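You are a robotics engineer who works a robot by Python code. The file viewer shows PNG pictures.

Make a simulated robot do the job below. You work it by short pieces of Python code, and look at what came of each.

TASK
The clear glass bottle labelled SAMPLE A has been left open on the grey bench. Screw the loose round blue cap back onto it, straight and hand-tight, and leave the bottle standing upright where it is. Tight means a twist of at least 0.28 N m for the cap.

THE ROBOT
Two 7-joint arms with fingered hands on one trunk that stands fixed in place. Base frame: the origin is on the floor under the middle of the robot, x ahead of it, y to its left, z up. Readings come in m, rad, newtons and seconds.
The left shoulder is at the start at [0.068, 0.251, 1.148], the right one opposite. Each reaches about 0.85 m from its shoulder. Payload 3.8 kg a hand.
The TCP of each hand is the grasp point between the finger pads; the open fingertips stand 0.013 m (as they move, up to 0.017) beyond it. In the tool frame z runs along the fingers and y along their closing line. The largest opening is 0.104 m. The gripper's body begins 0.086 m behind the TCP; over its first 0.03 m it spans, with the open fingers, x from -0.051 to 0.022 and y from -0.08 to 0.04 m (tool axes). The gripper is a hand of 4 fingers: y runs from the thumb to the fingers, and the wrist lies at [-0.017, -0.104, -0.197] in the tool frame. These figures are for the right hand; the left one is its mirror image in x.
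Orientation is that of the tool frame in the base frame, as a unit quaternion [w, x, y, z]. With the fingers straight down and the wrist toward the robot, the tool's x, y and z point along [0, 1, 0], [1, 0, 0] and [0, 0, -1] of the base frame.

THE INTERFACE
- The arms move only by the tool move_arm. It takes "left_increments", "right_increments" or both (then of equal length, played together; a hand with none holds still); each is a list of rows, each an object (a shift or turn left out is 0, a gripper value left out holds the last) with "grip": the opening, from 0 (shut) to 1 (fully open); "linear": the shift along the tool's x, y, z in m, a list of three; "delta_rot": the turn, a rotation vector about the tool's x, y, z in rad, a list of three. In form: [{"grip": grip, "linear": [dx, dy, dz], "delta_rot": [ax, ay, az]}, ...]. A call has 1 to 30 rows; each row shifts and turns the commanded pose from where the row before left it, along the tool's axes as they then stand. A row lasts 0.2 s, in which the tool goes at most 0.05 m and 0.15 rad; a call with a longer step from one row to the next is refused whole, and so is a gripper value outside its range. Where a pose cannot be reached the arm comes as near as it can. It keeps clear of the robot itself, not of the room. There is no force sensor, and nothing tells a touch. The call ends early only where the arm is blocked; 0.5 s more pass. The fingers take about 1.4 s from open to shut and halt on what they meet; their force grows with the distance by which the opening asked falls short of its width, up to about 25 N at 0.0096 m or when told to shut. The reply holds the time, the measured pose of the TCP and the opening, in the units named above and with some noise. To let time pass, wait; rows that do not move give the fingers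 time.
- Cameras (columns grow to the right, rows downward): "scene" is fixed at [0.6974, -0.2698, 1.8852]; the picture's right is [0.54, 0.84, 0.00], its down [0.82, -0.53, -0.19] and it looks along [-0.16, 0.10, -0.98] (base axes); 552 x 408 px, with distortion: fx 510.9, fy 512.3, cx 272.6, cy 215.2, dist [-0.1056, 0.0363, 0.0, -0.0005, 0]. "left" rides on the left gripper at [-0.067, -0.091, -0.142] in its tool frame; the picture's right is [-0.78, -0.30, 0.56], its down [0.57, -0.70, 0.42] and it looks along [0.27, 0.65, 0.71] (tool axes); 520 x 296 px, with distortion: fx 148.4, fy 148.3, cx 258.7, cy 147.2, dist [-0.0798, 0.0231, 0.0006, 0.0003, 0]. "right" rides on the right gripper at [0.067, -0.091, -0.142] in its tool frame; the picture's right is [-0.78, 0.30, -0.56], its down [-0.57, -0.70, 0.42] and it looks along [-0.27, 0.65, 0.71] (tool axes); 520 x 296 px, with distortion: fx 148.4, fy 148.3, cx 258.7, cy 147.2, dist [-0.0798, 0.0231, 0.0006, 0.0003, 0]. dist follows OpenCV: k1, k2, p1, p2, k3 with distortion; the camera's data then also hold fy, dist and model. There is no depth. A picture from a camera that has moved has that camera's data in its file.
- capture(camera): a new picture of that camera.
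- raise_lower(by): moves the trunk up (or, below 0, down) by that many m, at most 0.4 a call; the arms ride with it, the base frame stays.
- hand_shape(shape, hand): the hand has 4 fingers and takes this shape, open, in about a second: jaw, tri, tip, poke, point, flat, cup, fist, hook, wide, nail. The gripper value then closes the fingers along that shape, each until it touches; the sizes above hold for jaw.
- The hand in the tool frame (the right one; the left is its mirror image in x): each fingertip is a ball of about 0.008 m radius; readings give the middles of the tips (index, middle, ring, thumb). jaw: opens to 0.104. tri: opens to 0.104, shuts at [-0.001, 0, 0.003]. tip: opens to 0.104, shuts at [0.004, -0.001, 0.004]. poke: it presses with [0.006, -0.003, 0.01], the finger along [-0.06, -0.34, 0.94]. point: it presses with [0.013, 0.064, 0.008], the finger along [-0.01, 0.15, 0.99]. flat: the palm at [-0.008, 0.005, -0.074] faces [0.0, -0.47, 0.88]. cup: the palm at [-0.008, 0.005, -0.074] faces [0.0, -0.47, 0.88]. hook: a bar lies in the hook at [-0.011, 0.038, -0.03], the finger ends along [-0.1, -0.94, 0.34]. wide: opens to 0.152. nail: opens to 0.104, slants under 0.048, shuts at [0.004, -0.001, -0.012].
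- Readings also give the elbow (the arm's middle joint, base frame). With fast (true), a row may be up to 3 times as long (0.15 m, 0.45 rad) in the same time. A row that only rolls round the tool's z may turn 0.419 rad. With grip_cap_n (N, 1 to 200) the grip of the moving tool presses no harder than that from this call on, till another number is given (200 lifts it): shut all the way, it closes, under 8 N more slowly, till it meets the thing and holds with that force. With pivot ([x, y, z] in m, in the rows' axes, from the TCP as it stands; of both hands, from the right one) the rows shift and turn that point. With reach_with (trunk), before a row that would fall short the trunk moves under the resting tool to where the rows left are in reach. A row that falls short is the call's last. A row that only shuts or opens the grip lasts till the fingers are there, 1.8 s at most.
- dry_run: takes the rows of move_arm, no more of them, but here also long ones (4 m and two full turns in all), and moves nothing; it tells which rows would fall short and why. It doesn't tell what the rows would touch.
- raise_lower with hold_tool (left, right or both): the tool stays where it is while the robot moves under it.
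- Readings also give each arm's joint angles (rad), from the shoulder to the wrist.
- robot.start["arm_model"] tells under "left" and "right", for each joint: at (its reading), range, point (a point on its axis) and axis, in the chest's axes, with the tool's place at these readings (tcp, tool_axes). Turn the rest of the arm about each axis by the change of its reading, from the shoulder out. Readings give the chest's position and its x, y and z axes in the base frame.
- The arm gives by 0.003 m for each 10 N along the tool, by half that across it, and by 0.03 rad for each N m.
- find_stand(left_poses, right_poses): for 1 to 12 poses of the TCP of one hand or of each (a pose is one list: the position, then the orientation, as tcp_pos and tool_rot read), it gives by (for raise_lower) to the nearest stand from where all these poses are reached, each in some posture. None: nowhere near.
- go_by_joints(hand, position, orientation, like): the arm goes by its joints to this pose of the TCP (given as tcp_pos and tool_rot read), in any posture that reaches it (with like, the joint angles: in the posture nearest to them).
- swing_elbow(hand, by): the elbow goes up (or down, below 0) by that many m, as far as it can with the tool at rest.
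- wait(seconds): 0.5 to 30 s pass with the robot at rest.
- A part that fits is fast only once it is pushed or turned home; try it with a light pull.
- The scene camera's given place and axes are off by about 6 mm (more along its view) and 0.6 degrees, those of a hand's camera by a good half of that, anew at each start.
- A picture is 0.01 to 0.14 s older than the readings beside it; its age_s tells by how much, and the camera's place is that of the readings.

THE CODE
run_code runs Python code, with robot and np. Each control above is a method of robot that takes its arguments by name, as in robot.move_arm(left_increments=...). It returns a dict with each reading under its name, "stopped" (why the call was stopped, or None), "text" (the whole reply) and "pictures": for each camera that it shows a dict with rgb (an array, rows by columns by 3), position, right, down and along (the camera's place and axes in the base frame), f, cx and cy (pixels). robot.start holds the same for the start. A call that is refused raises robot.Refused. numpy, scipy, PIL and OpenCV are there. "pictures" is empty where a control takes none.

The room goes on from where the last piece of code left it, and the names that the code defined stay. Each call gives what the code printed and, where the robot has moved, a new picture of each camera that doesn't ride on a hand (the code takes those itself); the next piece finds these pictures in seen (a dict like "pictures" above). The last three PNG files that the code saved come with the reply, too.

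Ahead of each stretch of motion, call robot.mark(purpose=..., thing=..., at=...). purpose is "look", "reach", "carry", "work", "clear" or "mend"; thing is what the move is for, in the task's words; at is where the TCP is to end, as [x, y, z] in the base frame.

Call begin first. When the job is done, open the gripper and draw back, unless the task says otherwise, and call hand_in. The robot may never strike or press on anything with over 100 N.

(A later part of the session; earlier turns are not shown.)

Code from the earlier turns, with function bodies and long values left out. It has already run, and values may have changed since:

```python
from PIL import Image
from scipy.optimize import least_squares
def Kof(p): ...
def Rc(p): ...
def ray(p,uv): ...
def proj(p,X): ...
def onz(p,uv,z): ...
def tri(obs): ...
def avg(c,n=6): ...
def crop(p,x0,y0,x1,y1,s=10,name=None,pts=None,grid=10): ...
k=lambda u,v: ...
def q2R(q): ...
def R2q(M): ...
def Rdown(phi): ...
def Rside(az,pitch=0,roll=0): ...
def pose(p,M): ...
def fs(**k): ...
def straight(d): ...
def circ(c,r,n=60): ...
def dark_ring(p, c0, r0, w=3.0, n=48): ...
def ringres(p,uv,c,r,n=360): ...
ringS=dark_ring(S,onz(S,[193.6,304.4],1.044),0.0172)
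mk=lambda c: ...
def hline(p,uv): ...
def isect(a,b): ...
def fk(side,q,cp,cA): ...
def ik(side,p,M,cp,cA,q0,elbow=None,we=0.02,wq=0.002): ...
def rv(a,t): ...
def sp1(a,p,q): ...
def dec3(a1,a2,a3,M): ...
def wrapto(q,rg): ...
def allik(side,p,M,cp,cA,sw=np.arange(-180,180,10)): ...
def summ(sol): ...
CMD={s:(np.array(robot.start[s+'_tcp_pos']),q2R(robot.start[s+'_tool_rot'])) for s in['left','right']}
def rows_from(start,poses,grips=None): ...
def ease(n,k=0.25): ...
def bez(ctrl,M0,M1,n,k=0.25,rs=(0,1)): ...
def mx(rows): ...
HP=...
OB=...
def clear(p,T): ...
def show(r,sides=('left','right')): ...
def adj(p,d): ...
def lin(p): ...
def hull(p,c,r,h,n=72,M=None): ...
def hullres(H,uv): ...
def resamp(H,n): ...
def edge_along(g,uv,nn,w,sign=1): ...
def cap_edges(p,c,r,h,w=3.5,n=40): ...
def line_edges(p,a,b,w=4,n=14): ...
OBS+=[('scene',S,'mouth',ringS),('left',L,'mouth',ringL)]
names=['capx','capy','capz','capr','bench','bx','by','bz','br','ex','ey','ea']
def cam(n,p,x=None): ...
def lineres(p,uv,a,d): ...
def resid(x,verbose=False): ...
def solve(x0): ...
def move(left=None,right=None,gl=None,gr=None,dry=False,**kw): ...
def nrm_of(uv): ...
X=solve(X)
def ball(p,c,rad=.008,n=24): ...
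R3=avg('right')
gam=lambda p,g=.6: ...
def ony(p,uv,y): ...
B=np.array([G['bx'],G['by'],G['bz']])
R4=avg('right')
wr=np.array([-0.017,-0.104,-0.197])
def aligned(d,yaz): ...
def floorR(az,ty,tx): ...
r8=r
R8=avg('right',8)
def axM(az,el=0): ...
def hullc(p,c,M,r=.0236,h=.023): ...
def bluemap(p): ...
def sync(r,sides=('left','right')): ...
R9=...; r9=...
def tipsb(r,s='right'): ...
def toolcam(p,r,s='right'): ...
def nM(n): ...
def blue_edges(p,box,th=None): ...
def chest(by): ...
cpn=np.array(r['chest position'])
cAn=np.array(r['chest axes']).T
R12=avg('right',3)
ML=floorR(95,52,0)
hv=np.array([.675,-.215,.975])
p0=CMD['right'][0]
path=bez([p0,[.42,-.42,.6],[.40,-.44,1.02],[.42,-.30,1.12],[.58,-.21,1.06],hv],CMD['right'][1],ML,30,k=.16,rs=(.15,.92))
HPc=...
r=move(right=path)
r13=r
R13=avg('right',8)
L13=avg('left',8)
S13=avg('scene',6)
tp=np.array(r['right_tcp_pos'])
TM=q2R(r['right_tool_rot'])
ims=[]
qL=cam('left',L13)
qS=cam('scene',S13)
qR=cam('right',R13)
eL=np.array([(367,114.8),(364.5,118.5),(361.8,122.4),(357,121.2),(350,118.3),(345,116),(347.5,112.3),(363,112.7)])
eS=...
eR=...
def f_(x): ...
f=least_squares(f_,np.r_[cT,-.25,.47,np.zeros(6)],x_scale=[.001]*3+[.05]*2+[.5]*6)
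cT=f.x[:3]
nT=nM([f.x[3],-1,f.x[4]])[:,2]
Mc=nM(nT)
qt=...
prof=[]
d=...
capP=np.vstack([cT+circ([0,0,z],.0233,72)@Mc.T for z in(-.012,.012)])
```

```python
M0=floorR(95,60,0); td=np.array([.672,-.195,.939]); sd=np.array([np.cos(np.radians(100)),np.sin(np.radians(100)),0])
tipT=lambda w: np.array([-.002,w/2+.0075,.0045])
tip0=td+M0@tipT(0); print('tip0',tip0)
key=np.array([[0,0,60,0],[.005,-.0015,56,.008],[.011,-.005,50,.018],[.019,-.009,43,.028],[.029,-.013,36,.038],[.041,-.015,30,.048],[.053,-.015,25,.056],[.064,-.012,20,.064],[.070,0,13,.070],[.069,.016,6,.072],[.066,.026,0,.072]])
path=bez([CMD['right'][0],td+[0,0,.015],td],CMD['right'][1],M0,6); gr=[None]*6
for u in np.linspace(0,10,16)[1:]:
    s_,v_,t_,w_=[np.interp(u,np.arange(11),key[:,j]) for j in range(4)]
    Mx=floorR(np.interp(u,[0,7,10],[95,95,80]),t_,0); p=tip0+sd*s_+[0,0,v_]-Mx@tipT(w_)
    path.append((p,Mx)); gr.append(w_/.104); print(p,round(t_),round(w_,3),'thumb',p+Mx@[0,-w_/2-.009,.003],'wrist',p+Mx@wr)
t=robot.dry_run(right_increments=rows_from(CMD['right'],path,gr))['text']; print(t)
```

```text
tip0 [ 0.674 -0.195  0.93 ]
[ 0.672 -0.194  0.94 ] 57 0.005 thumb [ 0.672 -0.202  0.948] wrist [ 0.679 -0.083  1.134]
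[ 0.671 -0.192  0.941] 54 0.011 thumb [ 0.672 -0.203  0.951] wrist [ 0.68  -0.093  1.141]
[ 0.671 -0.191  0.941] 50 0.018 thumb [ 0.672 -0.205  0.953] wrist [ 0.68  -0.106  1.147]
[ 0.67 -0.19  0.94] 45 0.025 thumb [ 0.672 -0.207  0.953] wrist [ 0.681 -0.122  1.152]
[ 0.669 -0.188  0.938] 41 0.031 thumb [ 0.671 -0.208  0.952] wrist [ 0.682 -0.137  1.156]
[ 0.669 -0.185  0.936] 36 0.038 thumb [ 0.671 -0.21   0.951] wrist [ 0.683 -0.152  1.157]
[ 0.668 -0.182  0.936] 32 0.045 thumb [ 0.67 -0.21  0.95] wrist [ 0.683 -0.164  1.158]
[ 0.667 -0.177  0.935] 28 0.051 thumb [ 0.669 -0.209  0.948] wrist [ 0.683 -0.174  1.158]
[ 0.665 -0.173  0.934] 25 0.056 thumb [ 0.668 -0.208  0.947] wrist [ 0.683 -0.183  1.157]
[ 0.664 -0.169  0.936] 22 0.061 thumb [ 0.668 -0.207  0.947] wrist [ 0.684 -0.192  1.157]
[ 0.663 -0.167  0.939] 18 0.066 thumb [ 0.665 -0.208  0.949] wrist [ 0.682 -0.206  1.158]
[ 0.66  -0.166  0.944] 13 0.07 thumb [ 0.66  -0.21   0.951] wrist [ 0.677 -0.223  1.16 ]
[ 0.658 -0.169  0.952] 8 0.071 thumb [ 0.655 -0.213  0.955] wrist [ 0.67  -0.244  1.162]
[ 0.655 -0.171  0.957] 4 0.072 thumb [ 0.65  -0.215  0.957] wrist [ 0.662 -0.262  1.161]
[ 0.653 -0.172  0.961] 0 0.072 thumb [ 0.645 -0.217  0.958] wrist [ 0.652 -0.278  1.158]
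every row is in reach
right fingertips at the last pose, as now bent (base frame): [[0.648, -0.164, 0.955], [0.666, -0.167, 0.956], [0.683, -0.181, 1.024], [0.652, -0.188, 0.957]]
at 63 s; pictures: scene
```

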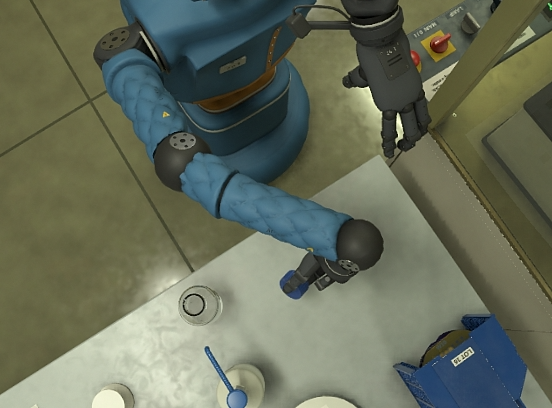

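```python
robot.mark(purpose='mend',thing='loose round blue cap, set top-up on the bench',at=td.tolist())
rel=path[6:]; grel=gr[6:]
r=move(right=path[:6]); r14=r
R14=avg('right',4); L14=avg('left',4)
tp=np.array(r['right_tcp_pos']); TM=q2R(r['right_tool_rot']); ims=[]
for n,p,hw in[('left',L14,32),('right',R14,40)]:
    q=cam(n,p); u=proj(q,tp).astype(int); s=640//(2*hw)
    ims.append(crop(gam(p,.7),u[0]-hw,u[1]-hw,u[0]+hw,u[1]+hw,s,pts=np.vstack([proj(q,tp+(cT+circ([0,0,z],.0235,24)@Mc.T)@TM.T) for z in(-.012,.012)])))
Image.fromarray(np.hstack(ims)).save('a.png'); print((tp+capP@TM.T)[:,2].min())
```

```text
{'right_increments': [0.008, 0.028]}
t 64.4 stopped None
right [0.6734, -0.1921, 0.938] [0.02, -0.036, 0.866, -0.498] w 0.0046 q [2.361, 0.054, -2.063, 0.846, 1.887, -1.792, -1.019] el [0.425, -0.2419, 1.1095]
   tips [[0.0062, 0.0073, 0.0047], [-0.0111, 0.0076, 0.0045], [-0.0293, -0.0042, -0.0645], [-0.0012, -0.0157, 0.003]]
   err right [ 1.4  2.9 -1. ] mm rot(base) [ 0.19  0.09 -0.28]
["right joints allow a turn about the tool's z of: [2.618, -0.175]"]
0.9000425078348192
at 64 s; pictures: scene, a.png
```

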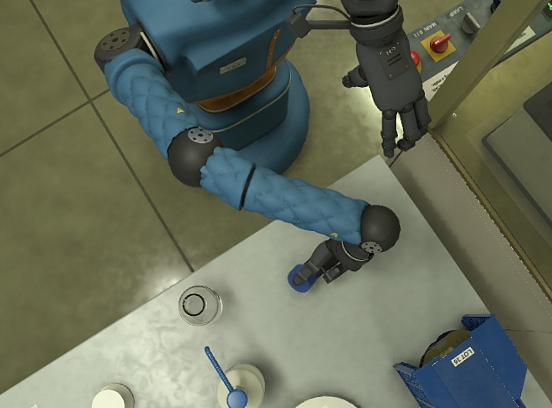

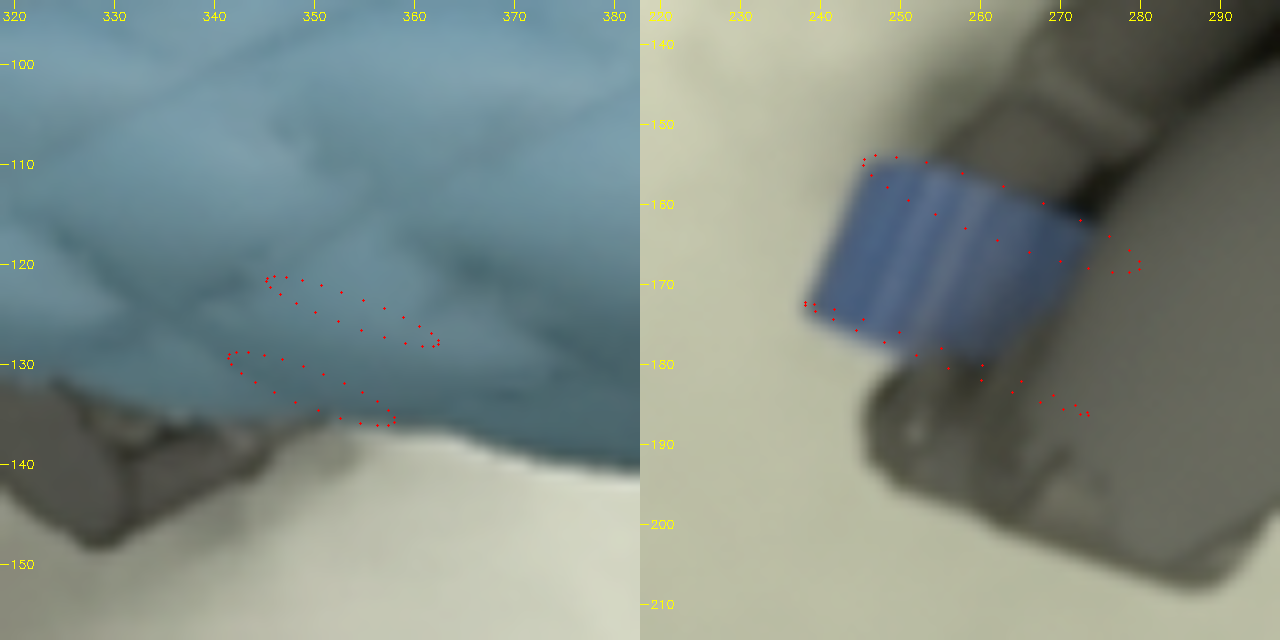

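```python
rel2=[]
for i,(p,Mx) in enumerate(rel):
    a=np.clip((i-9)/5,0,1); rel2.append((p+a*np.array([.017,-.002,-.003]),Mx))
r=move(right=rel2,gr=grel); r15=r
R15=avg('right',8); L15=avg('left',4); S15=avg('scene',4)
crop(gam(R15,.7),190,110,320,240,8,'a.png')
```

```text
{'right_increments': [0.007, 0.1]}
t 68.3 stopped None
right [0.671, -0.176, 0.9572] [-0.001, 0.088, 0.996, -0.003] w 0.072 q [2.269, 0.571, -1.66, 1.087, 2.281, -1.395, -0.843] el [0.4021, -0.3986, 1.0781]
   tips [[0.0113, 0.0434, 0.0041], [-0.0112, 0.0432, 0.0031], [-0.0295, -0.0071, -0.0539], [0.0003, -0.0446, 0.0033]]
   err right [ 1.  -1.5 -0.6] mm rot(base) [-0.33  0.14 -0.1 ]
["right joints allow a turn about the tool's z of: [3.142, -0.524]"]
at 68 s; pictures: scene, a.png
```

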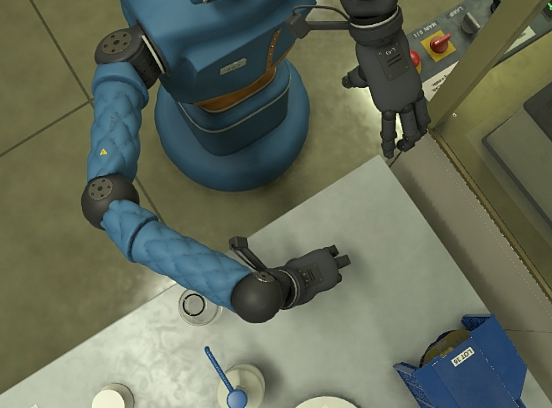

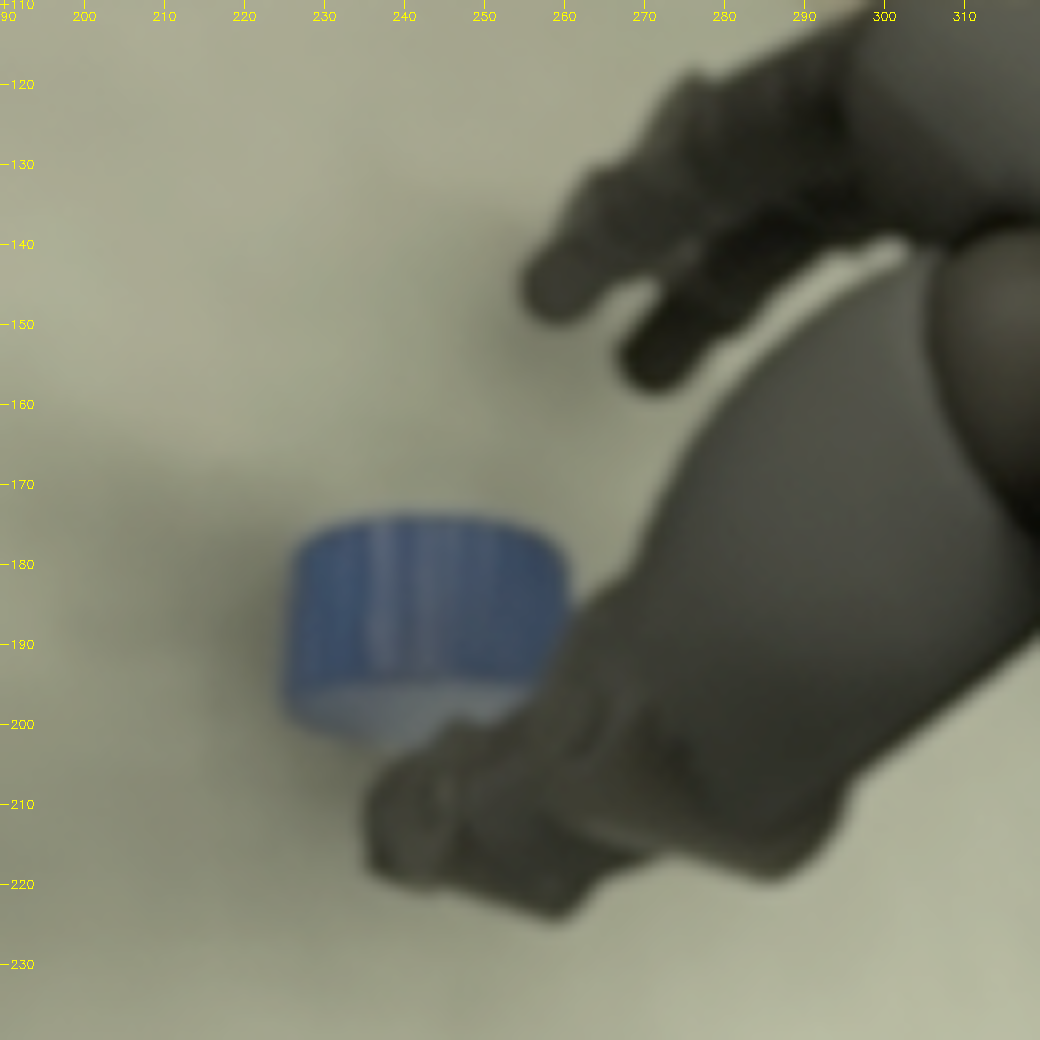

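```python
q=cam('right',R15); c=onz(q,[242.5,187],.9235)
e=np.array([(224.6,197),(225.3,188),(226.5,180),(230,175.8),(236,173.9),(243,173.5),(250,174.2),(256,176.2),(259.8,180),(260.6,185),(227,200),(232,202.3)])
f=least_squares(lambda x:np.r_[hullres(hullc(q,x[:3],axM(x[3]),.0233,.024),e)/.4,(x[2]-.9235)/.002],[c[0],c[1],.9235,110],x_scale=[.001,.001,.001,1]); print(f.x,f.fun.round(1))
CW=f.x[:3]; azW=f.x[3]
print(tipsb(r15))
ims=[]
for n,p,hw in[('left',L15,32),('right',R15,40)]:
    q=cam(n,p); u=proj(q,CW).astype(int); s=640//(2*hw)
    ims.append(crop(gam(p,.7),u[0]-hw,u[1]-hw,u[0]+hw,u[1]+hw,s,pts=np.vstack([proj(q,CW+circ([0,0,z],.0233,36)@axM(azW).T) for z in(-.012,.012)])))
Image.fromarray(np.hstack(ims)).save('a.png')
```

```text
[  0.67   -0.185   0.925 101.184] [-1.1 -0.6 -1.6 -0.   1.6  1.7  1.4  0.  -2.2 -0.4  1.   3.9  1. ]
[[ 0.667 -0.131  0.953]
 [ 0.69  -0.135  0.954]
 [ 0.699 -0.188  1.011]
 [ 0.663 -0.22   0.954]]
at 68 s; pictures: a.png
```

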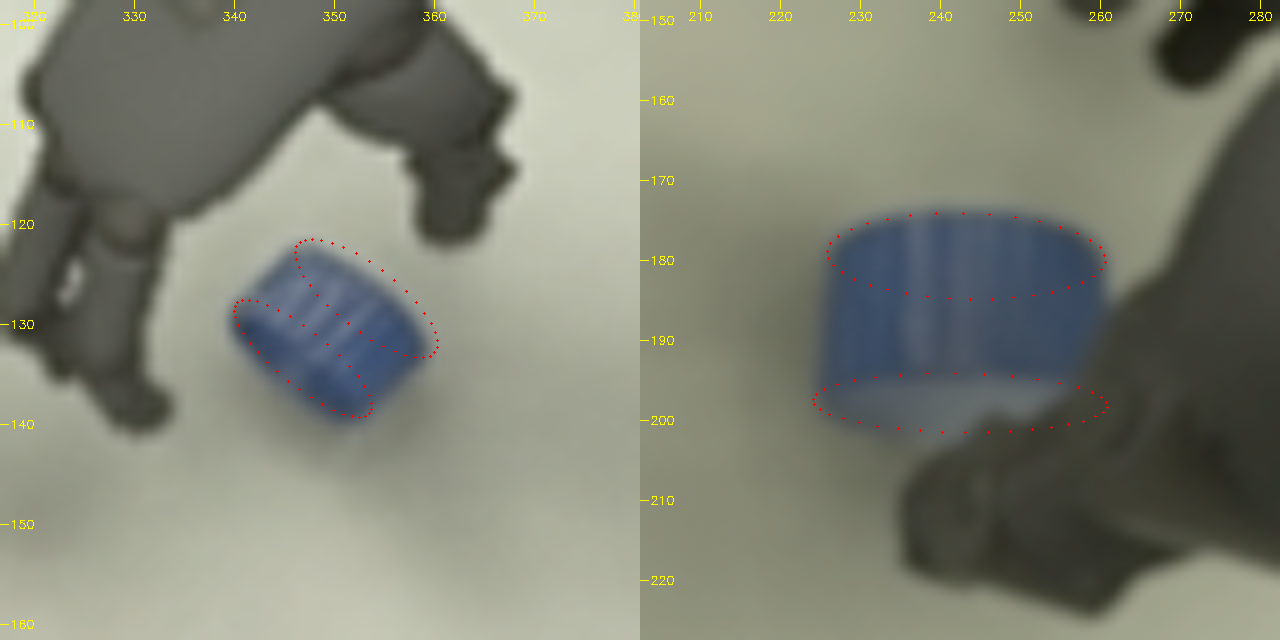

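```python
sync(r15,['right']); CMD['right']=(CMD['right'][0],CMD['right'][1])
sd=np.array([np.cos(np.radians(101)),np.sin(np.radians(101)),0]); piv=np.array([.670,-.184,.900])+.012*sd
M8=Rdown(80); th=np.array(r15['right_fingertips'][3])
arc=[(-.044,.046),(-.039,.039),(-.033,.038),(-.027,.040),(-.0205,.0432),(-.014,.0455),(-.007,.0468),(0,.047),(.007,.0465),(.014,.045),(.020,.0435)]
path=[(piv+sd*s_+[0,0,v_]-M8@th,M8) for s_,v_ in arc]
fin=piv+sd*.0235+[0,0,.056]
path+=[(path[-1][0]+[0,0,.004],M8)]+bez([path[-1][0]+[0,0,.004],path[-1][0]+[0,0,.014],fin],M8,Rdown(72),4)
print(np.array([p for p,_ in path]))
t=robot.dry_run(right_increments=rows_from(CMD['right'],path))['text']; print(t)
if t.startswith('every'):
    robot.mark(purpose='mend',thing='loose round blue cap, tipped onto its open side',at=fin.tolist())
    r=move(right=path); r16=r
    R16=avg('right',8); L16=avg('left',6)
    ims=[]
    for n,p,hw in[('left',L16,32),('right',R16,40)]:
        q=cam(n,p); u=proj(q,fin-[0,0,.04]).astype(int); s=640//(2*hw); ims.append(crop(gam(p,.7),u[0]-hw,u[1]-hw,u[0]+hw,u[1]+hw,s))
    Image.fromarray(np.hstack(ims)).save('a.png')
```

```text
[[ 0.684 -0.172  0.949]
 [ 0.683 -0.167  0.942]
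 [ 0.682 -0.161  0.941]
 [ 0.681 -0.155  0.943]
 [ 0.68  -0.148  0.947]
 [ 0.678 -0.142  0.949]
 [ 0.677 -0.135  0.95 ]
 [ 0.676 -0.128  0.95 ]
 [ 0.674 -0.121  0.95 ]
 [ 0.673 -0.115  0.948]
 [ 0.672 -0.109  0.947]
 [ 0.672 -0.109  0.951]
 [ 0.671 -0.115  0.956]
 [ 0.668 -0.128  0.958]
 [ 0.665 -0.141  0.957]
 [ 0.663 -0.149  0.956]]
every row is in reach
right fingertips at the last pose, as now bent (base frame): [[0.666, -0.103, 0.952], [0.687, -0.11, 0.953], [0.689, -0.164, 1.01], [0.649, -0.19, 0.953]]
{'right_increments': [0.016, 0.042]}
t 72.0 stopped None
right [0.6625, -0.1476, 0.9555] [-0.001, 0.156, 0.988, 0.003] w 0.0726 q [2.307, 0.59, -1.717, 1.239, 2.248, -1.234, -0.63] el [0.3917, -0.4063, 1.0882]
   tips [[0.0113, 0.0434, 0.0041], [-0.0112, 0.0432, 0.0031], [-0.0295, -0.0071, -0.0539], [0.0003, -0.0446, 0.0033]]
   err right [-0.7  1.6 -0.5] mm rot(base) [0.36 0.06 0.05]
["right joints allow a turn about the tool's z of: [2.967, -0.698]"]
at 72 s; pictures: scene, a.png
```

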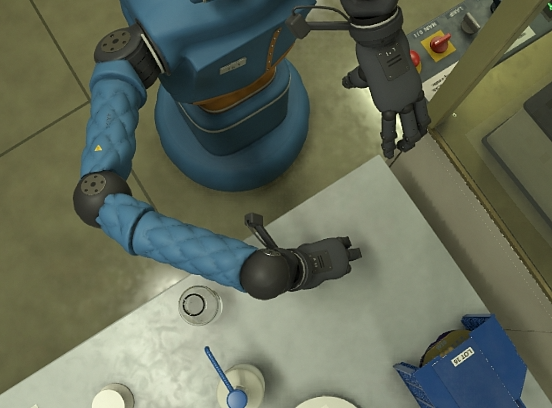

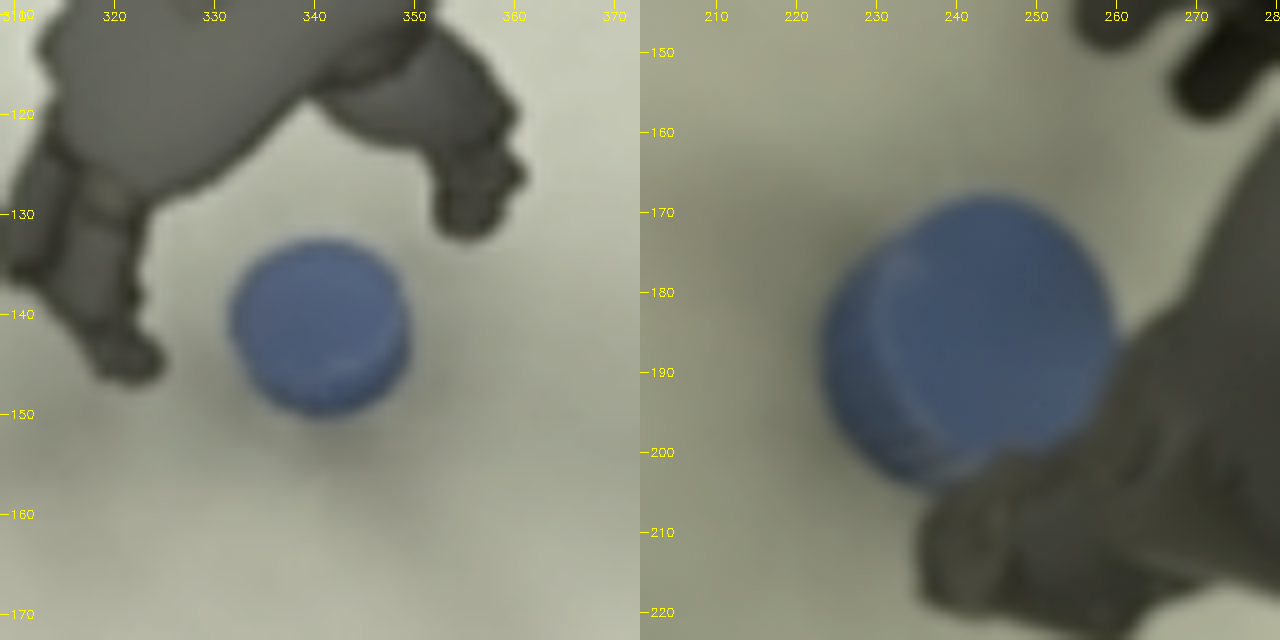

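```python
def capfit(q,p,c,mask=None,h=.024):
    for w in[3,1.5]:
        uv=resamp(hull(q,c,.0234,h),60); im=lin(p); e,st=edge_along((im[...,0]+im[...,1])/2-im[...,2]*.5,uv,nrm_of(uv),w)
        if mask is not None: e=e[mask(e)]
        f=least_squares(lambda x:hullres(hull(q,[x[0],x[1],c[2]],.0234,h),e),c[:2],loss='soft_l1',f_scale=.3,x_scale=.001); c=np.r_[f.x,c[2]]
    return c,e,f.fun
qr=cam('right',R16); ql=cam('left',L16)
c1,e1,f1=capfit(qr,R16,onz(qr,[244.5,184.5],.924),lambda e:~((e[:,0]+e[:,1]*1.0>436)&(e[:,1]>183)))
c2,e2,f2=capfit(ql,L16,onz(ql,[340.5,140],.924))
print(c1*1000,f1.mean(),f1.std(),c2*1000,f2.mean(),f2.std())
# mouth from the earlier hover view
q4=cam('right',R4); e4=dark_ring(R4,onz(q4,[243.3,182.5],B[2]),.0168,2); e4=e4[~((e4[:,0]>245.5)&(e4[:,1]<185))]
OBS.append(('right',R4,'mouth',e4)); OBS.append(('right',R4,'front',line_edges(R4,[.551,-.1,.9],[.551,-.5,.9])))
S16=avg('scene'); e6=dark_ring(S16,onz(S16,[193.6,304.4],1.044),.0172); print('mouth shift px in scene',(e6-ringS).mean(0))
X=solve(X); G=dict(zip(names,X[18:])); B=np.array([G['bx'],G['by'],G['bz']])
qr=cam('right',R16); ql=cam('left',L16)
f=least_squares(lambda x:np.r_[hullres(hull(qr,x,.0234,.024),e1),hullres(hull(ql,x,.0234,.024),e2)*.6],c1,loss='soft_l1',f_scale=.3,x_scale=.001); print('cap both',f.x*1000,f.fun.std())
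c1,e1,f1=capfit(qr,R16,c1,lambda e:~((e[:,0]+e[:,1]*1.0>436)&(e[:,1]>183))); print(c1*1000)
```

```text
[ 665.548 -150.284  924.   ] 0.07885183483489482 0.14852553513234243 [ 667.784 -149.358  924.   ] -0.0325412801608917 0.07375190394511547
mouth shift px in scene [-0.002  0.002]
scene cap mean 0.22 rms 0.28
left cap mean 0.01 rms 0.14
right cap mean -0.20 rms 0.24
right cap mean -0.10 rms 0.38
scene mouth mean -0.07 rms 0.15
left mouth mean -0.05 rms 0.09
right mouth mean 0.08 rms 0.12
right mouth mean 0.51 rms 0.62
scene front mean 0.33 rms 0.34
left front mean -0.24 rms 0.77
right front mean -0.46 rms 0.49
right front mean -0.23 rms 0.68
scene side mean -0.05 rms 0.12
left side mean -0.06 rms 0.08
right side mean 0.29 rms 0.29
right side mean -0.26 rms 0.27
right cap mean -0.07 rms 0.33
right side mean 0.16 rms 0.20
right mouth mean -0.07 rms 0.17
right front mean -0.10 rms 0.36
{'capx': (0.7014, 0.001), 'capy': (-0.082, 0.0007), 'capz': (0.9233, 0.0023), 'capr': (0.0236, 0.0002), 'bench': (0.9001, 0.0025), 'bx': (0.6178, 0.0007), 'by': (-0.3775, 0.0007), 'bz': (1.0363, 0.0019), 'br': (0.0169, 0.0001), 'ex': (0.5513, 0.0011), 'ey': (0.0768, 0.0013), 'ea': (-0.0021, 0.0021)}
[[-0.91   3.502 -2.547 -5.72  -2.057  1.256]
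 [-0.273  1.742 -2.05  -0.538  0.392  3.231]
 [ 2.171  3.609  0.689 -4.711  1.313  6.849]]
cap both [ 667.486 -152.745  923.583] 0.1272377072207281
[ 667.327 -152.974  924.   ]
at 72 s; pictures: none, as the robot has not moved
```

```python
def tipcirc(p,uv0,a0,a1,rad=4.6):
    c=np.array(uv0,float)
    for w in[2.5,1.5]:
        a=np.radians(np.linspace(a0,a1,20)); nn=np.c_[np.cos(a),np.sin(a)]; e,_=edge_along(lin(p).mean(2),c+rad*nn,nn,w)
        f=least_squares(lambda x:np.r_[np.linalg.norm(e-x[:2],axis=1)-x[2],(x[2]-4.7)*1.0],np.r_[c,rad]); c=f.x[:2]; rad=f.x[2]
    return c,rad
TIPOBS=[]
for p,rr_,u1,u2 in[(R16,r16,(259.3,145.3),(271.3,154)),(R15,r15,(259.3,145.3),(271.3,154)),(R8,r8,(258.3,149),(270.3,158)),(R9,r9,(258.3,149),(270.3,158))]:
    tb=tipsb(rr_)
    for i,u in enumerate([u1,u2]):
        c,rad=tipcirc(p,u,50,215); TIPOBS.append((p,tb[i],c)); print(c,round(rad,2),'pred-obs',proj(cam('right',p),tb[i])-c)
tp3=np.array([0.702,-0.0784,0.9186]); TM3=q2R([0.001,0.463,0.886,-0.002]); cc3=tp3+TM3@[.0002,-.0005,0]
q=cam('right',R3); uv=resamp(hull(q,[cc3[0],cc3[1],.924],.0234,.024),60); im=lin(R3); e3,st=edge_along((im[...,0]+im[...,1])/2-im[...,2]*.8,uv,nrm_of(uv),3.5)
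e3=e3[(uv[:,0]<250)&(uv[:,1]<190)|((uv[:,1]<165)&(uv[:,0]>263))]
print(hullres(hull(q,[cc3[0],cc3[1],.924],.0234,.024),e3))
resid0=resid
def resid(x,verbose=False):
    g=dict(zip(names,x[18:])); a=np.concatenate([proj(cam('right',p,x),t)-c for p,t,c in TIPOBS])
    b=hullres(hull(cam('right',R3,x),[cc3[0],cc3[1],g['capz']],g['capr'],g['capz']-g['bench']),e3)
    if verbose: print('tips',a.reshape(-1,2).mean(0),'held cap',b.mean(),b.std())
    return np.r_[resid0(x,False),a/1.2,b/(.5*np.sqrt(len(b)/2))]
X=solve(X); G=dict(zip(names,X[18:])); B=np.array([G['bx'],G['by'],G['bz']])
qr=cam('right',R16); ql=cam('left',L16)
f=least_squares(lambda x:np.r_[hullres(hull(qr,x,.0234,.024),e1),hullres(hull(ql,x,.0234,.024),e2)*.6],c1,loss='soft_l1',f_scale=.3,x_scale=.001); print('cap both',f.x*1000,f.fun.std()); C2=f.x
```

```text
[259.42  145.239] 4.97 pred-obs [-2.13  -1.582]
[271.479 154.203] 4.76 pred-obs [-1.46  -1.687]
[259.39 145.32] 4.96 pred-obs [-1.294 -0.835]
[271.468 154.261] 4.74 pred-obs [-0.629 -0.929]
[258.202 149.307] 4.9 pred-obs [-1.048 -0.266]
[270.245 158.155] 4.79 pred-obs [-0.766 -1.353]
[257.845 149.611] 4.96 pred-obs [-1.513 -2.685]
[270.488 157.76 ] 4.98 pred-obs [-1.877 -2.99 ]
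[ 2.8    2.5    2.198  1.8    1.2    0.8    0.2   -0.5   -0.9   -1.    -1.1   -1.998 -2.4   -2.698 -2.5   -2.5   -2.8   -2.6   -2.7   -2.9   -2.894 -2.8
 -2.5   -1.999 -2.3    0.8    1.2    1.5    2.499]
tips [-0.208 -0.333] held cap 0.08052007206245824 1.212748844254111
{'capx': (0.7011, 0.0006), 'capy': (-0.0797, 0.0005), 'capz': (0.9226, 0.0012), 'capr': (0.0235, 0.0002), 'bench': (0.8983, 0.0013), 'bx': (0.6168, 0.0006), 'by': (-0.3756, 0.0005), 'bz': (1.0354, 0.0009), 'br': (0.017, 0.0001), 'ex': (0.5508, 0.0009), 'ey': (0.08, 0.0009), 'ea': (-0.0038, 0.002)}
[[-0.562  2.94  -2.389 -4.568 -0.713  3.098]
 [-1.067  2.936 -2.141 -1.259 -0.703  5.338]
 [ 1.397  0.971  1.147 -9.414 -2.358  7.862]]
cap both [ 666.084 -150.875  922.507] 0.1772701680397176
at 72 s; pictures: none, as the robot has not moved
```

```python
sync(r16,['right']); M=Rdown(72); gp=np.array([.6663,-.1512,.917])
robot.mark(purpose='reach',thing='loose round blue cap',at=gp.tolist())
p0=CMD['right'][0]
path=bez([p0,gp+[0,0,.015],gp],CMD['right'][1],M,5)+[(gp,M)]
r=move(right=path,gr=[None,None,.66,.62,.6,0.0],grip_cap_n=7); r17=r
R17=avg('right',6)
robot.mark(purpose='carry',thing='loose round blue cap',at=[float(B[0]),float(B[1]),1.04])
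r=move(right=bez([gp,gp+[0,0,.012]],M,M,3)); r18=r
R18=avg('right',6); L18=avg('left',6)
r=robot.wait(seconds=2.0); show(r,['right']); r19=r
R19=avg('right',6)
Image.fromarray(np.hstack([crop(gam(p,.6),225,140,285,210,8) for p in(R17,R18,R19)])).save('a.png')
q=cam('left',L18); u=proj(q,gp).astype(int); crop(gam(L18,.7),u[0]-32,u[1]-32,u[0]+32,u[1]+32,10,'b.png')
```

```text
{'right_increments': [0.009, 0.002]}
t 74.6 stopped None
right [0.6677, -0.1505, 0.9172] [0.002, 0.156, 0.988, 0.001] w 0.0408 q [2.239, 0.623, -1.719, 1.293, 2.201, -1.169, -0.642] el [0.3961, -0.4132, 1.0693]
   tips [[0.0085, 0.0283, 0.0032], [-0.0112, 0.0251, 0.0041], [-0.0295, -0.0071, -0.0539], [0.0003, -0.0317, 0.0023]]
   err right [1.4 0.7 0.2] mm rot(base) [ 0.08 -0.24  0.05]
["right joints allow a turn about the tool's z of: [3.142, -0.873]"]
{'right_increments': [0.005, 0.0]}
t 75.7 stopped None
right [0.6672, -0.15, 0.929] [0.002, 0.155, 0.988, 0.001] w 0.0369 q [2.253, 0.613, -1.705, 1.274, 2.204, -1.196, -0.637] el [0.3952, -0.4116, 1.0711]
   tips [[0.0088, 0.0274, 0.0038], [-0.0112, 0.0251, 0.0041], [-0.0299, -0.0065, -0.0635], [0.0, -0.0306, 0.0026]]
   err right [0.9 1.2 0. ] mm rot(base) [ 0.08 -0.24  0.17]
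["right joints allow a turn about the tool's z of: [3.142, -0.873]"]
t 77.7 stopped None
right [0.6673, -0.1502, 0.9289] [0.002, 0.156, 0.988, 0.001] w 0.0369 q [2.253, 0.613, -1.707, 1.274, 2.204, -1.196, -0.637] el [0.3952, -0.4116, 1.0711]
   tips [[0.0088, 0.0274, 0.0038], [-0.0112, 0.0251, 0.0041], [-0.0301, -0.0052, -0.0635], [0.0, -0.0306, 0.0026]]
at 78 s; pictures: scene, a.png, b.png
```

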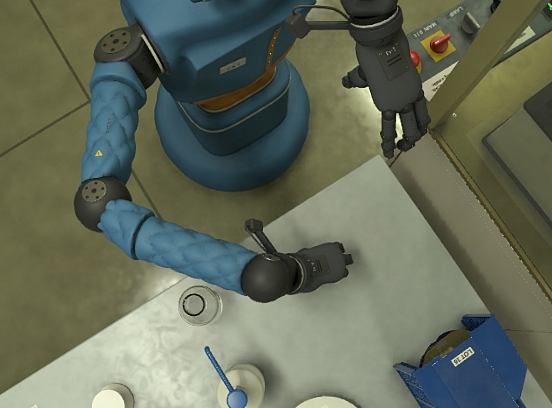

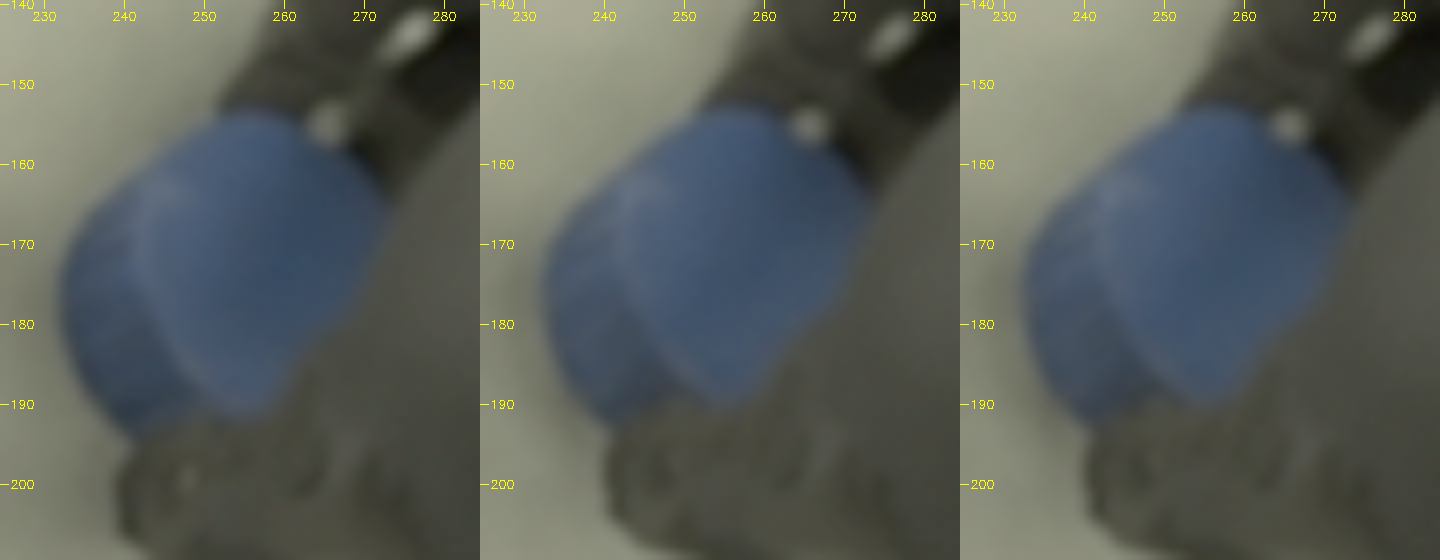

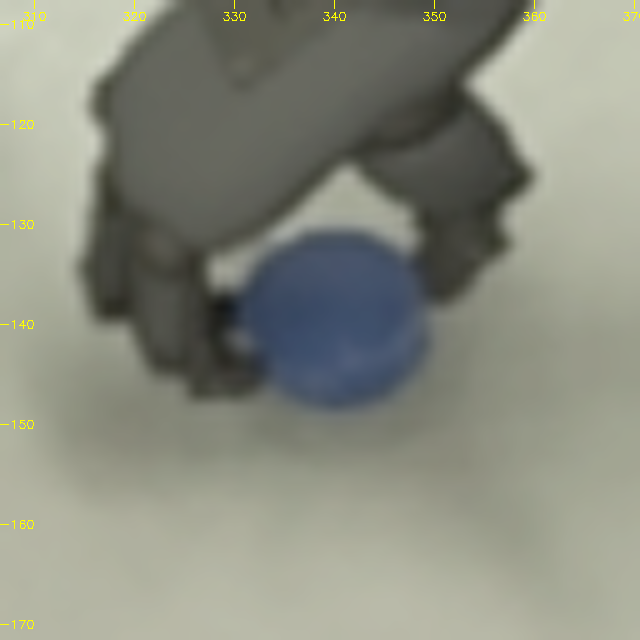

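```python
def held_edges(p,q,c,Mx,w,mask):
    uv=resamp(hullc(q,c,Mx,.0234,.024),70); im=lin(p); e,st=edge_along((im[...,0]+im[...,1])/2-im[...,2]*.8,uv,nrm_of(uv),w); return e[mask(uv)]
mR=lambda uv:((uv[:,0]<250)&(uv[:,1]<190))|((uv[:,1]<164)&(uv[:,0]>=250))
def toprim(p,q,c,Mx):
    # near edge of the top face (bright chamfer)
    uv=proj(q,c+circ([0,0,.012],.0228,72)@Mx.T); k_=(uv[:,0]<250)&(uv[:,1]>165)&(uv[:,1]<186)
    return edge_along(lin(p).mean(2),uv[k_],-nrm_of(uv)[k_],2.5)[0]
def heldfit(p,rr_,x0=None,tilt=True):
    q=toolcam(p,rr_); x=np.array([0,0,.006,0,0.]) if x0 is None else x0
    for w in[3,1.5]:
        Mx=nM([x[3],x[4],-1]); e=held_edges(p,q,x[:3],Mx,w,mR)
        f=least_squares(lambda x:np.r_[hullres(hullc(q,x[:3],nM([x[3],x[4],-1]),.0234,.024),e)/.8,(x[2]-.0065)/.001,x[3:]/(.1 if tilt else .001)],x,x_scale=[.001]*3+[.02]*2); x=f.x
    print('centre mm',(x[:3]*1000).round(1),'tilt deg',np.degrees(x[3:]).round(1),'rms',(f.fun[:-3].std()*.8).round(2)); return x
for p,rr_ in[(R17,r17),(R18,r18),(R19,r19)]: heldfit(p,rr_); xh=heldfit(p,rr_,tilt=False)
over=np.array([B[0]-.0005,B[1]-.0005,1.066]); p0=CMD['right'][0]
path=bez([p0,p0+[0,-.005,.11],[.645,-.24,1.09],[.62,-.35,1.085],over],Rdown(72),Rdown(72),20,k=.25)
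print(np.array([p for p,_ in path])[6:])
t=robot.dry_run(right_increments=rows_from(CMD['right'],path))['text']; print(t)
```

```text
centre mm [ 2.4 -3.2  5.9] tilt deg [ 0.7 -2.6] rms 0.27
centre mm [ 2.4 -3.2  5.8] tilt deg [ 0. -0.] rms 0.27
centre mm [ 1.6 -0.2  5.6] tilt deg [ 2.4 -2.3] rms 0.35
centre mm [ 1.5 -0.2  5.4] tilt deg [ 0. -0.] rms 0.34
centre mm [ 1.6 -0.2  5.8] tilt deg [ 1.7 -1.6] rms 0.33
centre mm [ 1.6 -0.1  5.7] tilt deg [ 0. -0.] rms 0.33
[[ 0.659 -0.185  1.02 ]
 [ 0.656 -0.198  1.034]
 [ 0.652 -0.212  1.045]
 [ 0.649 -0.228  1.055]
 [ 0.645 -0.245  1.063]
 [ 0.64  -0.263  1.069]
 [ 0.636 -0.281  1.073]
 [ 0.632 -0.299  1.076]
 [ 0.628 -0.318  1.077]
 [ 0.624 -0.337  1.077]
 [ 0.621 -0.352  1.075]
 [ 0.618 -0.364  1.072]
 [ 0.617 -0.372  1.068]
 [ 0.616 -0.376  1.066]]
every row is in reach
right fingertips at the last pose, as now bent (base frame): [[0.616, -0.347, 1.063], [0.634, -0.355, 1.063], [0.643, -0.39, 1.131], [0.607, -0.404, 1.064]]
at 78 s; pictures: scene
```

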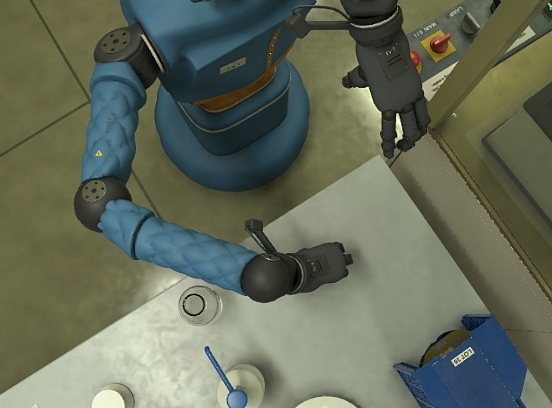

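```python
r=move(right=path); r20=r
R20=avg('right',10); L20=avg('left',8)
crop(gam(R20,.7),200,135,300,225,10,'a.png',pts=proj(cam('right',R20),circ(B,.017,24)))
crop(gam(L20,.8),410,0,520,110,9,'b.png',pts=proj(cam('left',L20),circ(B,.017,24)))
```

```text
{'right_increments': [0.019, 0.0]}
t 82.5 stopped None
right [0.6175, -0.3756, 1.0652] [0.0, 0.155, 0.988, -0.002] w 0.0369 q [2.436, 0.794, -1.585, 0.836, 2.218, -1.81, -0.965] el [0.3398, -0.4611, 1.1128]
   tips [[0.0088, 0.0274, 0.0038], [-0.0112, 0.0251, 0.0041], [-0.0301, -0.0052, -0.0635], [0.0, -0.0306, 0.0026]]
   err right [ 1.2  0.5 -0.8] mm rot(base) [-0.23  0.04  0.17]
["right joints allow a turn about the tool's z of: [3.142, -0.175]"]
at 83 s; pictures: scene, a.png, b.png
```

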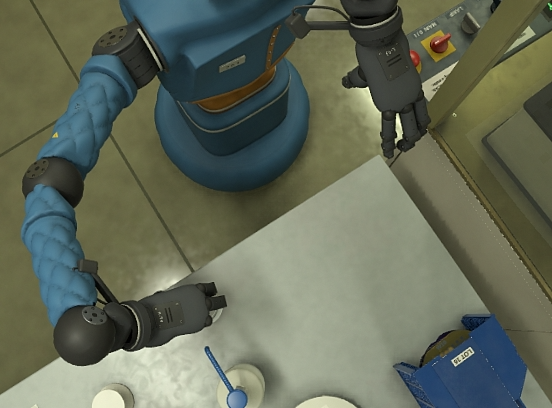

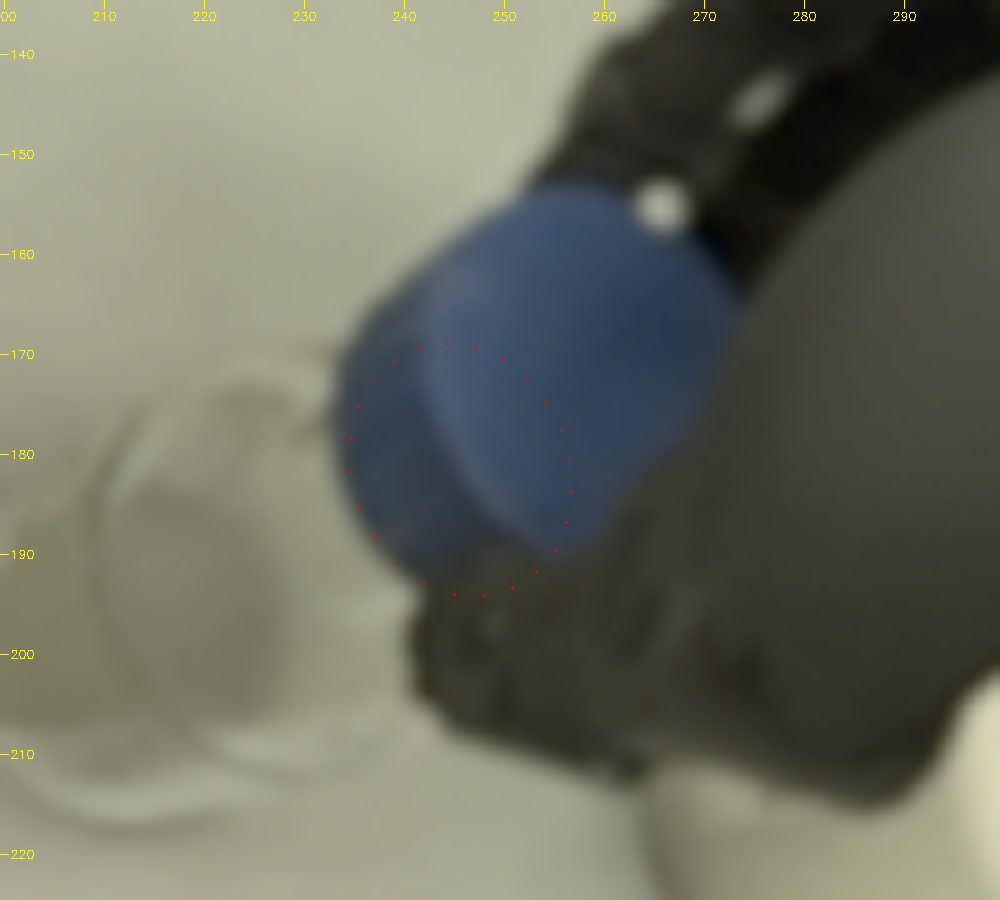

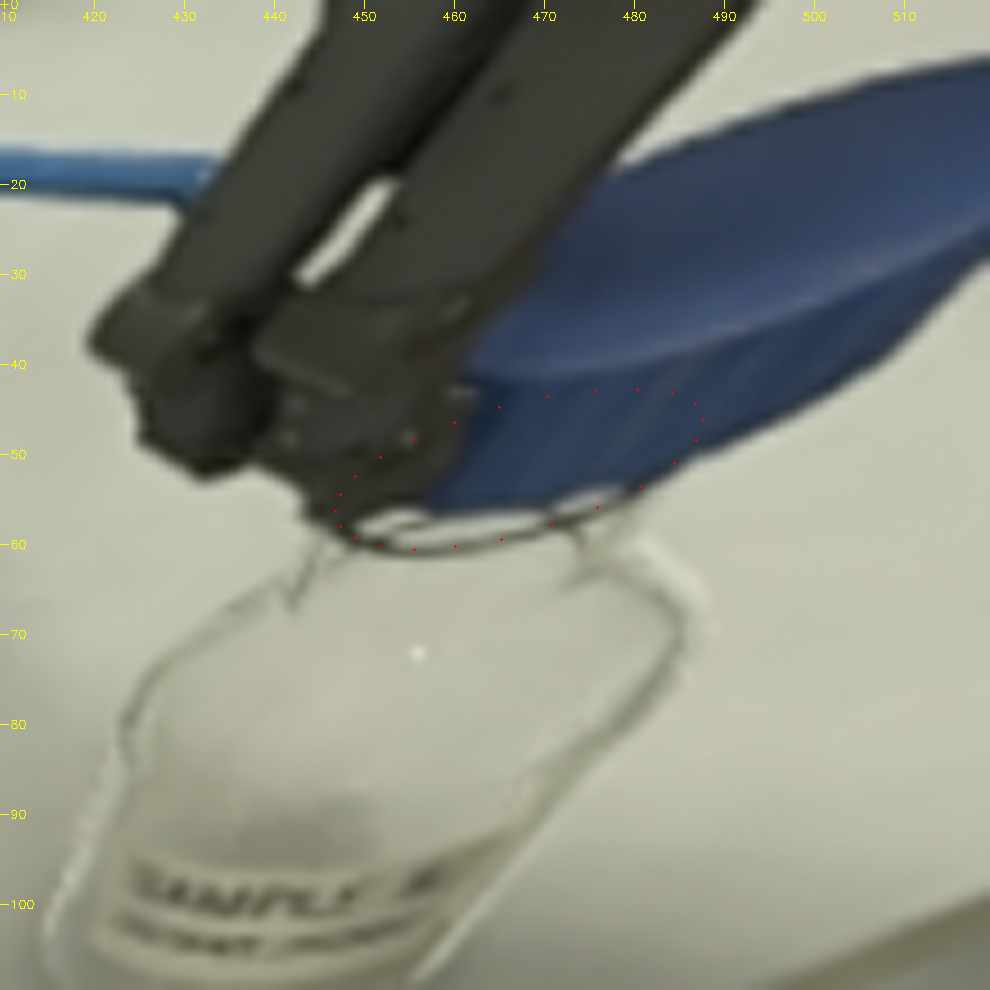

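```python
ql=cam('left',L20)
crop(gam(L20,.8),410,0,520,110,9,'b.png',pts=np.vstack([proj(ql,circ([B[0],B[1],z],rr_,60)) for z,rr_ in[(1.0712,.0234),(1.0472,.0234),(B[2],.017)]]))
cpn=np.array(r20['chest position']); cAn=np.array(r20['chest axes']).T; qLn=np.array(r20['left_joint angles']); print(qLn,cpn)
MG=Rside(-95,8); GP=np.array([B[0],B[1],.967])-MG[:,2]*.002
HL=np.array([[-.012,.068,.004],[.011,.07,.004],[.035,.068,0],[0,-.068,.004],[-.012,.052,.012],[.035,.052,.012],[0,-.052,.012],[0,.075,-.04],[.045,.07,-.04],[0,-.069,-.05],[.051,0,-.09],[-.025,0,-.09],[-.08,-.091,-.142],[.017,-.104,-.197]])
tpR=np.array(r20['right_tcp_pos']); OB['right']=tpR+HPc@Rdown(72).T
def boxd(p,lo,hi): return np.linalg.norm(np.maximum(np.maximum(np.array(lo)-p,p-np.array(hi)),0),axis=-1)
def lclear(q):
    p,T,pts=fk('left',q,cpn,cAn); h=p+HL@T.T; arm=np.vstack([np.linspace(pts[1],pts[3],8),np.linspace(pts[3],pts[5],8)])
    mach=min(boxd(arm,[.37,.19,.8],[.53,1,.90]).min(),boxd(arm,[.40,.22,.8],[.46,1,.94]).min(),boxd(arm,[.53,.19,0],[2,1,2]).min())-.045
    bench=min(boxd(h,[.55,-2,.85],[2,.08,.9]).min(),boxd(arm,[.55,-2,.85],[2,.08,.9]).min()-.045)
    bot=(np.hypot(np.maximum(np.linalg.norm(h[:,:2]-B[:2],axis=1)-.034,0),np.maximum(h[:,2]-1.037,0))).min()
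    return p,T,pts[3],mach,bench,bot,np.linalg.norm(h[:,None]-OB['right'][None],axis=2).min()
print(summ([s for s in allik('left',GP,MG,cpn,cAn,np.arange(-150,-20,5)) if s[2][5]<0]))
PG=GP-MG[:,2]*.075+[0,0,.008]
sols=[s for s in allik('left',PG,MG,cpn,cAn,np.arange(-150,-10,5)) if s[2][5]<0]
for s in sols: print(s[0],s[2],s[3],round(lclear(s[2])[3],3))
```

```text
[ 2.574  0.016 -1.094  1.054  1.368 -2.009  1.005] [ 0.117 -0.002  0.983]

      fam00 sw[-120, -115, -110, -105, -100, -95, -90, -85, -80, -65, -60] best -90 mg 0.05 q[ 1.87 -0.35 -1.57  0.96  0.36 -0.32  2.72] el[0.42 0.11 0.98]
-150 [ 1.353 -0.327 -0.786  1.287  0.521 -0.716  1.594] [0.402 0.128 0.848] 0.0
-145 [ 1.392 -0.293 -0.846  1.287  0.534 -0.689  1.667] [0.409 0.137 0.855] -0.008
-140 [ 1.432 -0.26  -0.906  1.287  0.544 -0.661  1.741] [0.416 0.145 0.864] -0.016
-135 [ 1.474 -0.231 -0.967  1.287  0.551 -0.632  1.818] [0.423 0.154 0.874] -0.023
-130 [ 1.517 -0.203 -1.029  1.287  0.554 -0.604  1.898] [0.429 0.161 0.884] -0.029
-125 [ 1.562 -0.179 -1.092  1.287  0.553 -0.575  1.981] [0.434 0.168 0.895] -0.033
-120 [ 1.608 -0.157 -1.155  1.287  0.548 -0.547  2.068] [0.439 0.174 0.907] -0.027
-115 [ 1.655 -0.138 -1.22   1.287  0.537 -0.519  2.16 ] [0.443 0.179 0.92 ] -0.023
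-110 [ 1.703 -0.122 -1.285  1.287  0.521 -0.492  2.256] [0.446 0.184 0.933] -0.018
-105 [ 1.752 -0.11  -1.35   1.287  0.498 -0.465  2.359] [0.448 0.187 0.946] -0.019
-100 [ 1.802 -0.1   -1.416  1.287  0.467 -0.44   2.469] [0.45 0.19 0.96] -0.014
-95 [ 1.852 -0.094 -1.483  1.287  0.428 -0.416  2.587] [0.451 0.191 0.974] -0.005
-90 [ 1.903 -0.092 -1.549  1.287  0.38  -0.395  2.714] [0.451 0.192 0.988] 0.006
-85 [ 1.953 -0.092 -1.616  1.287  0.323 -0.376  2.85 ] [0.45  0.192 1.002] 0.017
-80 [ 2.004 -0.096 -1.683  1.287  0.256 -0.361  2.994] [0.448 0.191 1.016] 0.029
-70 [ 2.103 -0.114 -1.815  1.287  0.1   -0.341 -2.977] [0.443 0.186 1.043] 0.041
-65 [ 2.152 -0.128 -1.88   1.287  0.015 -0.338 -2.815] [0.439 0.182 1.056] 0.045
-60 [ 2.2   -0.145 -1.945  1.287 -0.071 -0.34  -2.651] [0.435 0.177 1.069] 0.051
-55 [ 2.247 -0.164 -2.009  1.287 -0.154 -0.346 -2.49 ] [0.429 0.172 1.081] 0.057
-50 [ 2.293 -0.187 -2.072  1.287 -0.231 -0.356 -2.335] [0.423 0.166 1.092] 0.064
-45 [ 2.337 -0.213 -2.135  1.287 -0.301 -0.37  -2.188] [0.417 0.159 1.103] 0.072
-40 [ 2.38  -0.241 -2.196  1.287 -0.361 -0.388 -2.049] [0.41  0.151 1.112] 0.081
-35 [ 2.421 -0.272 -2.257  1.287 -0.413 -0.409 -1.919] [0.402 0.143 1.121] 0.091
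-30 [ 2.46  -0.305 -2.317  1.287 -0.455 -0.432 -1.799] [0.395 0.134 1.128] 0.101
-25 [ 2.498 -0.34  -2.377  1.287 -0.488 -0.456 -1.686] [0.386 0.124 1.135] 0.111
-20 [ 2.534 -0.378 -2.435  1.287 -0.514 -0.482 -1.581] [0.378 0.114 1.14 ] 0.122
at 83 s; pictures: b.png
```

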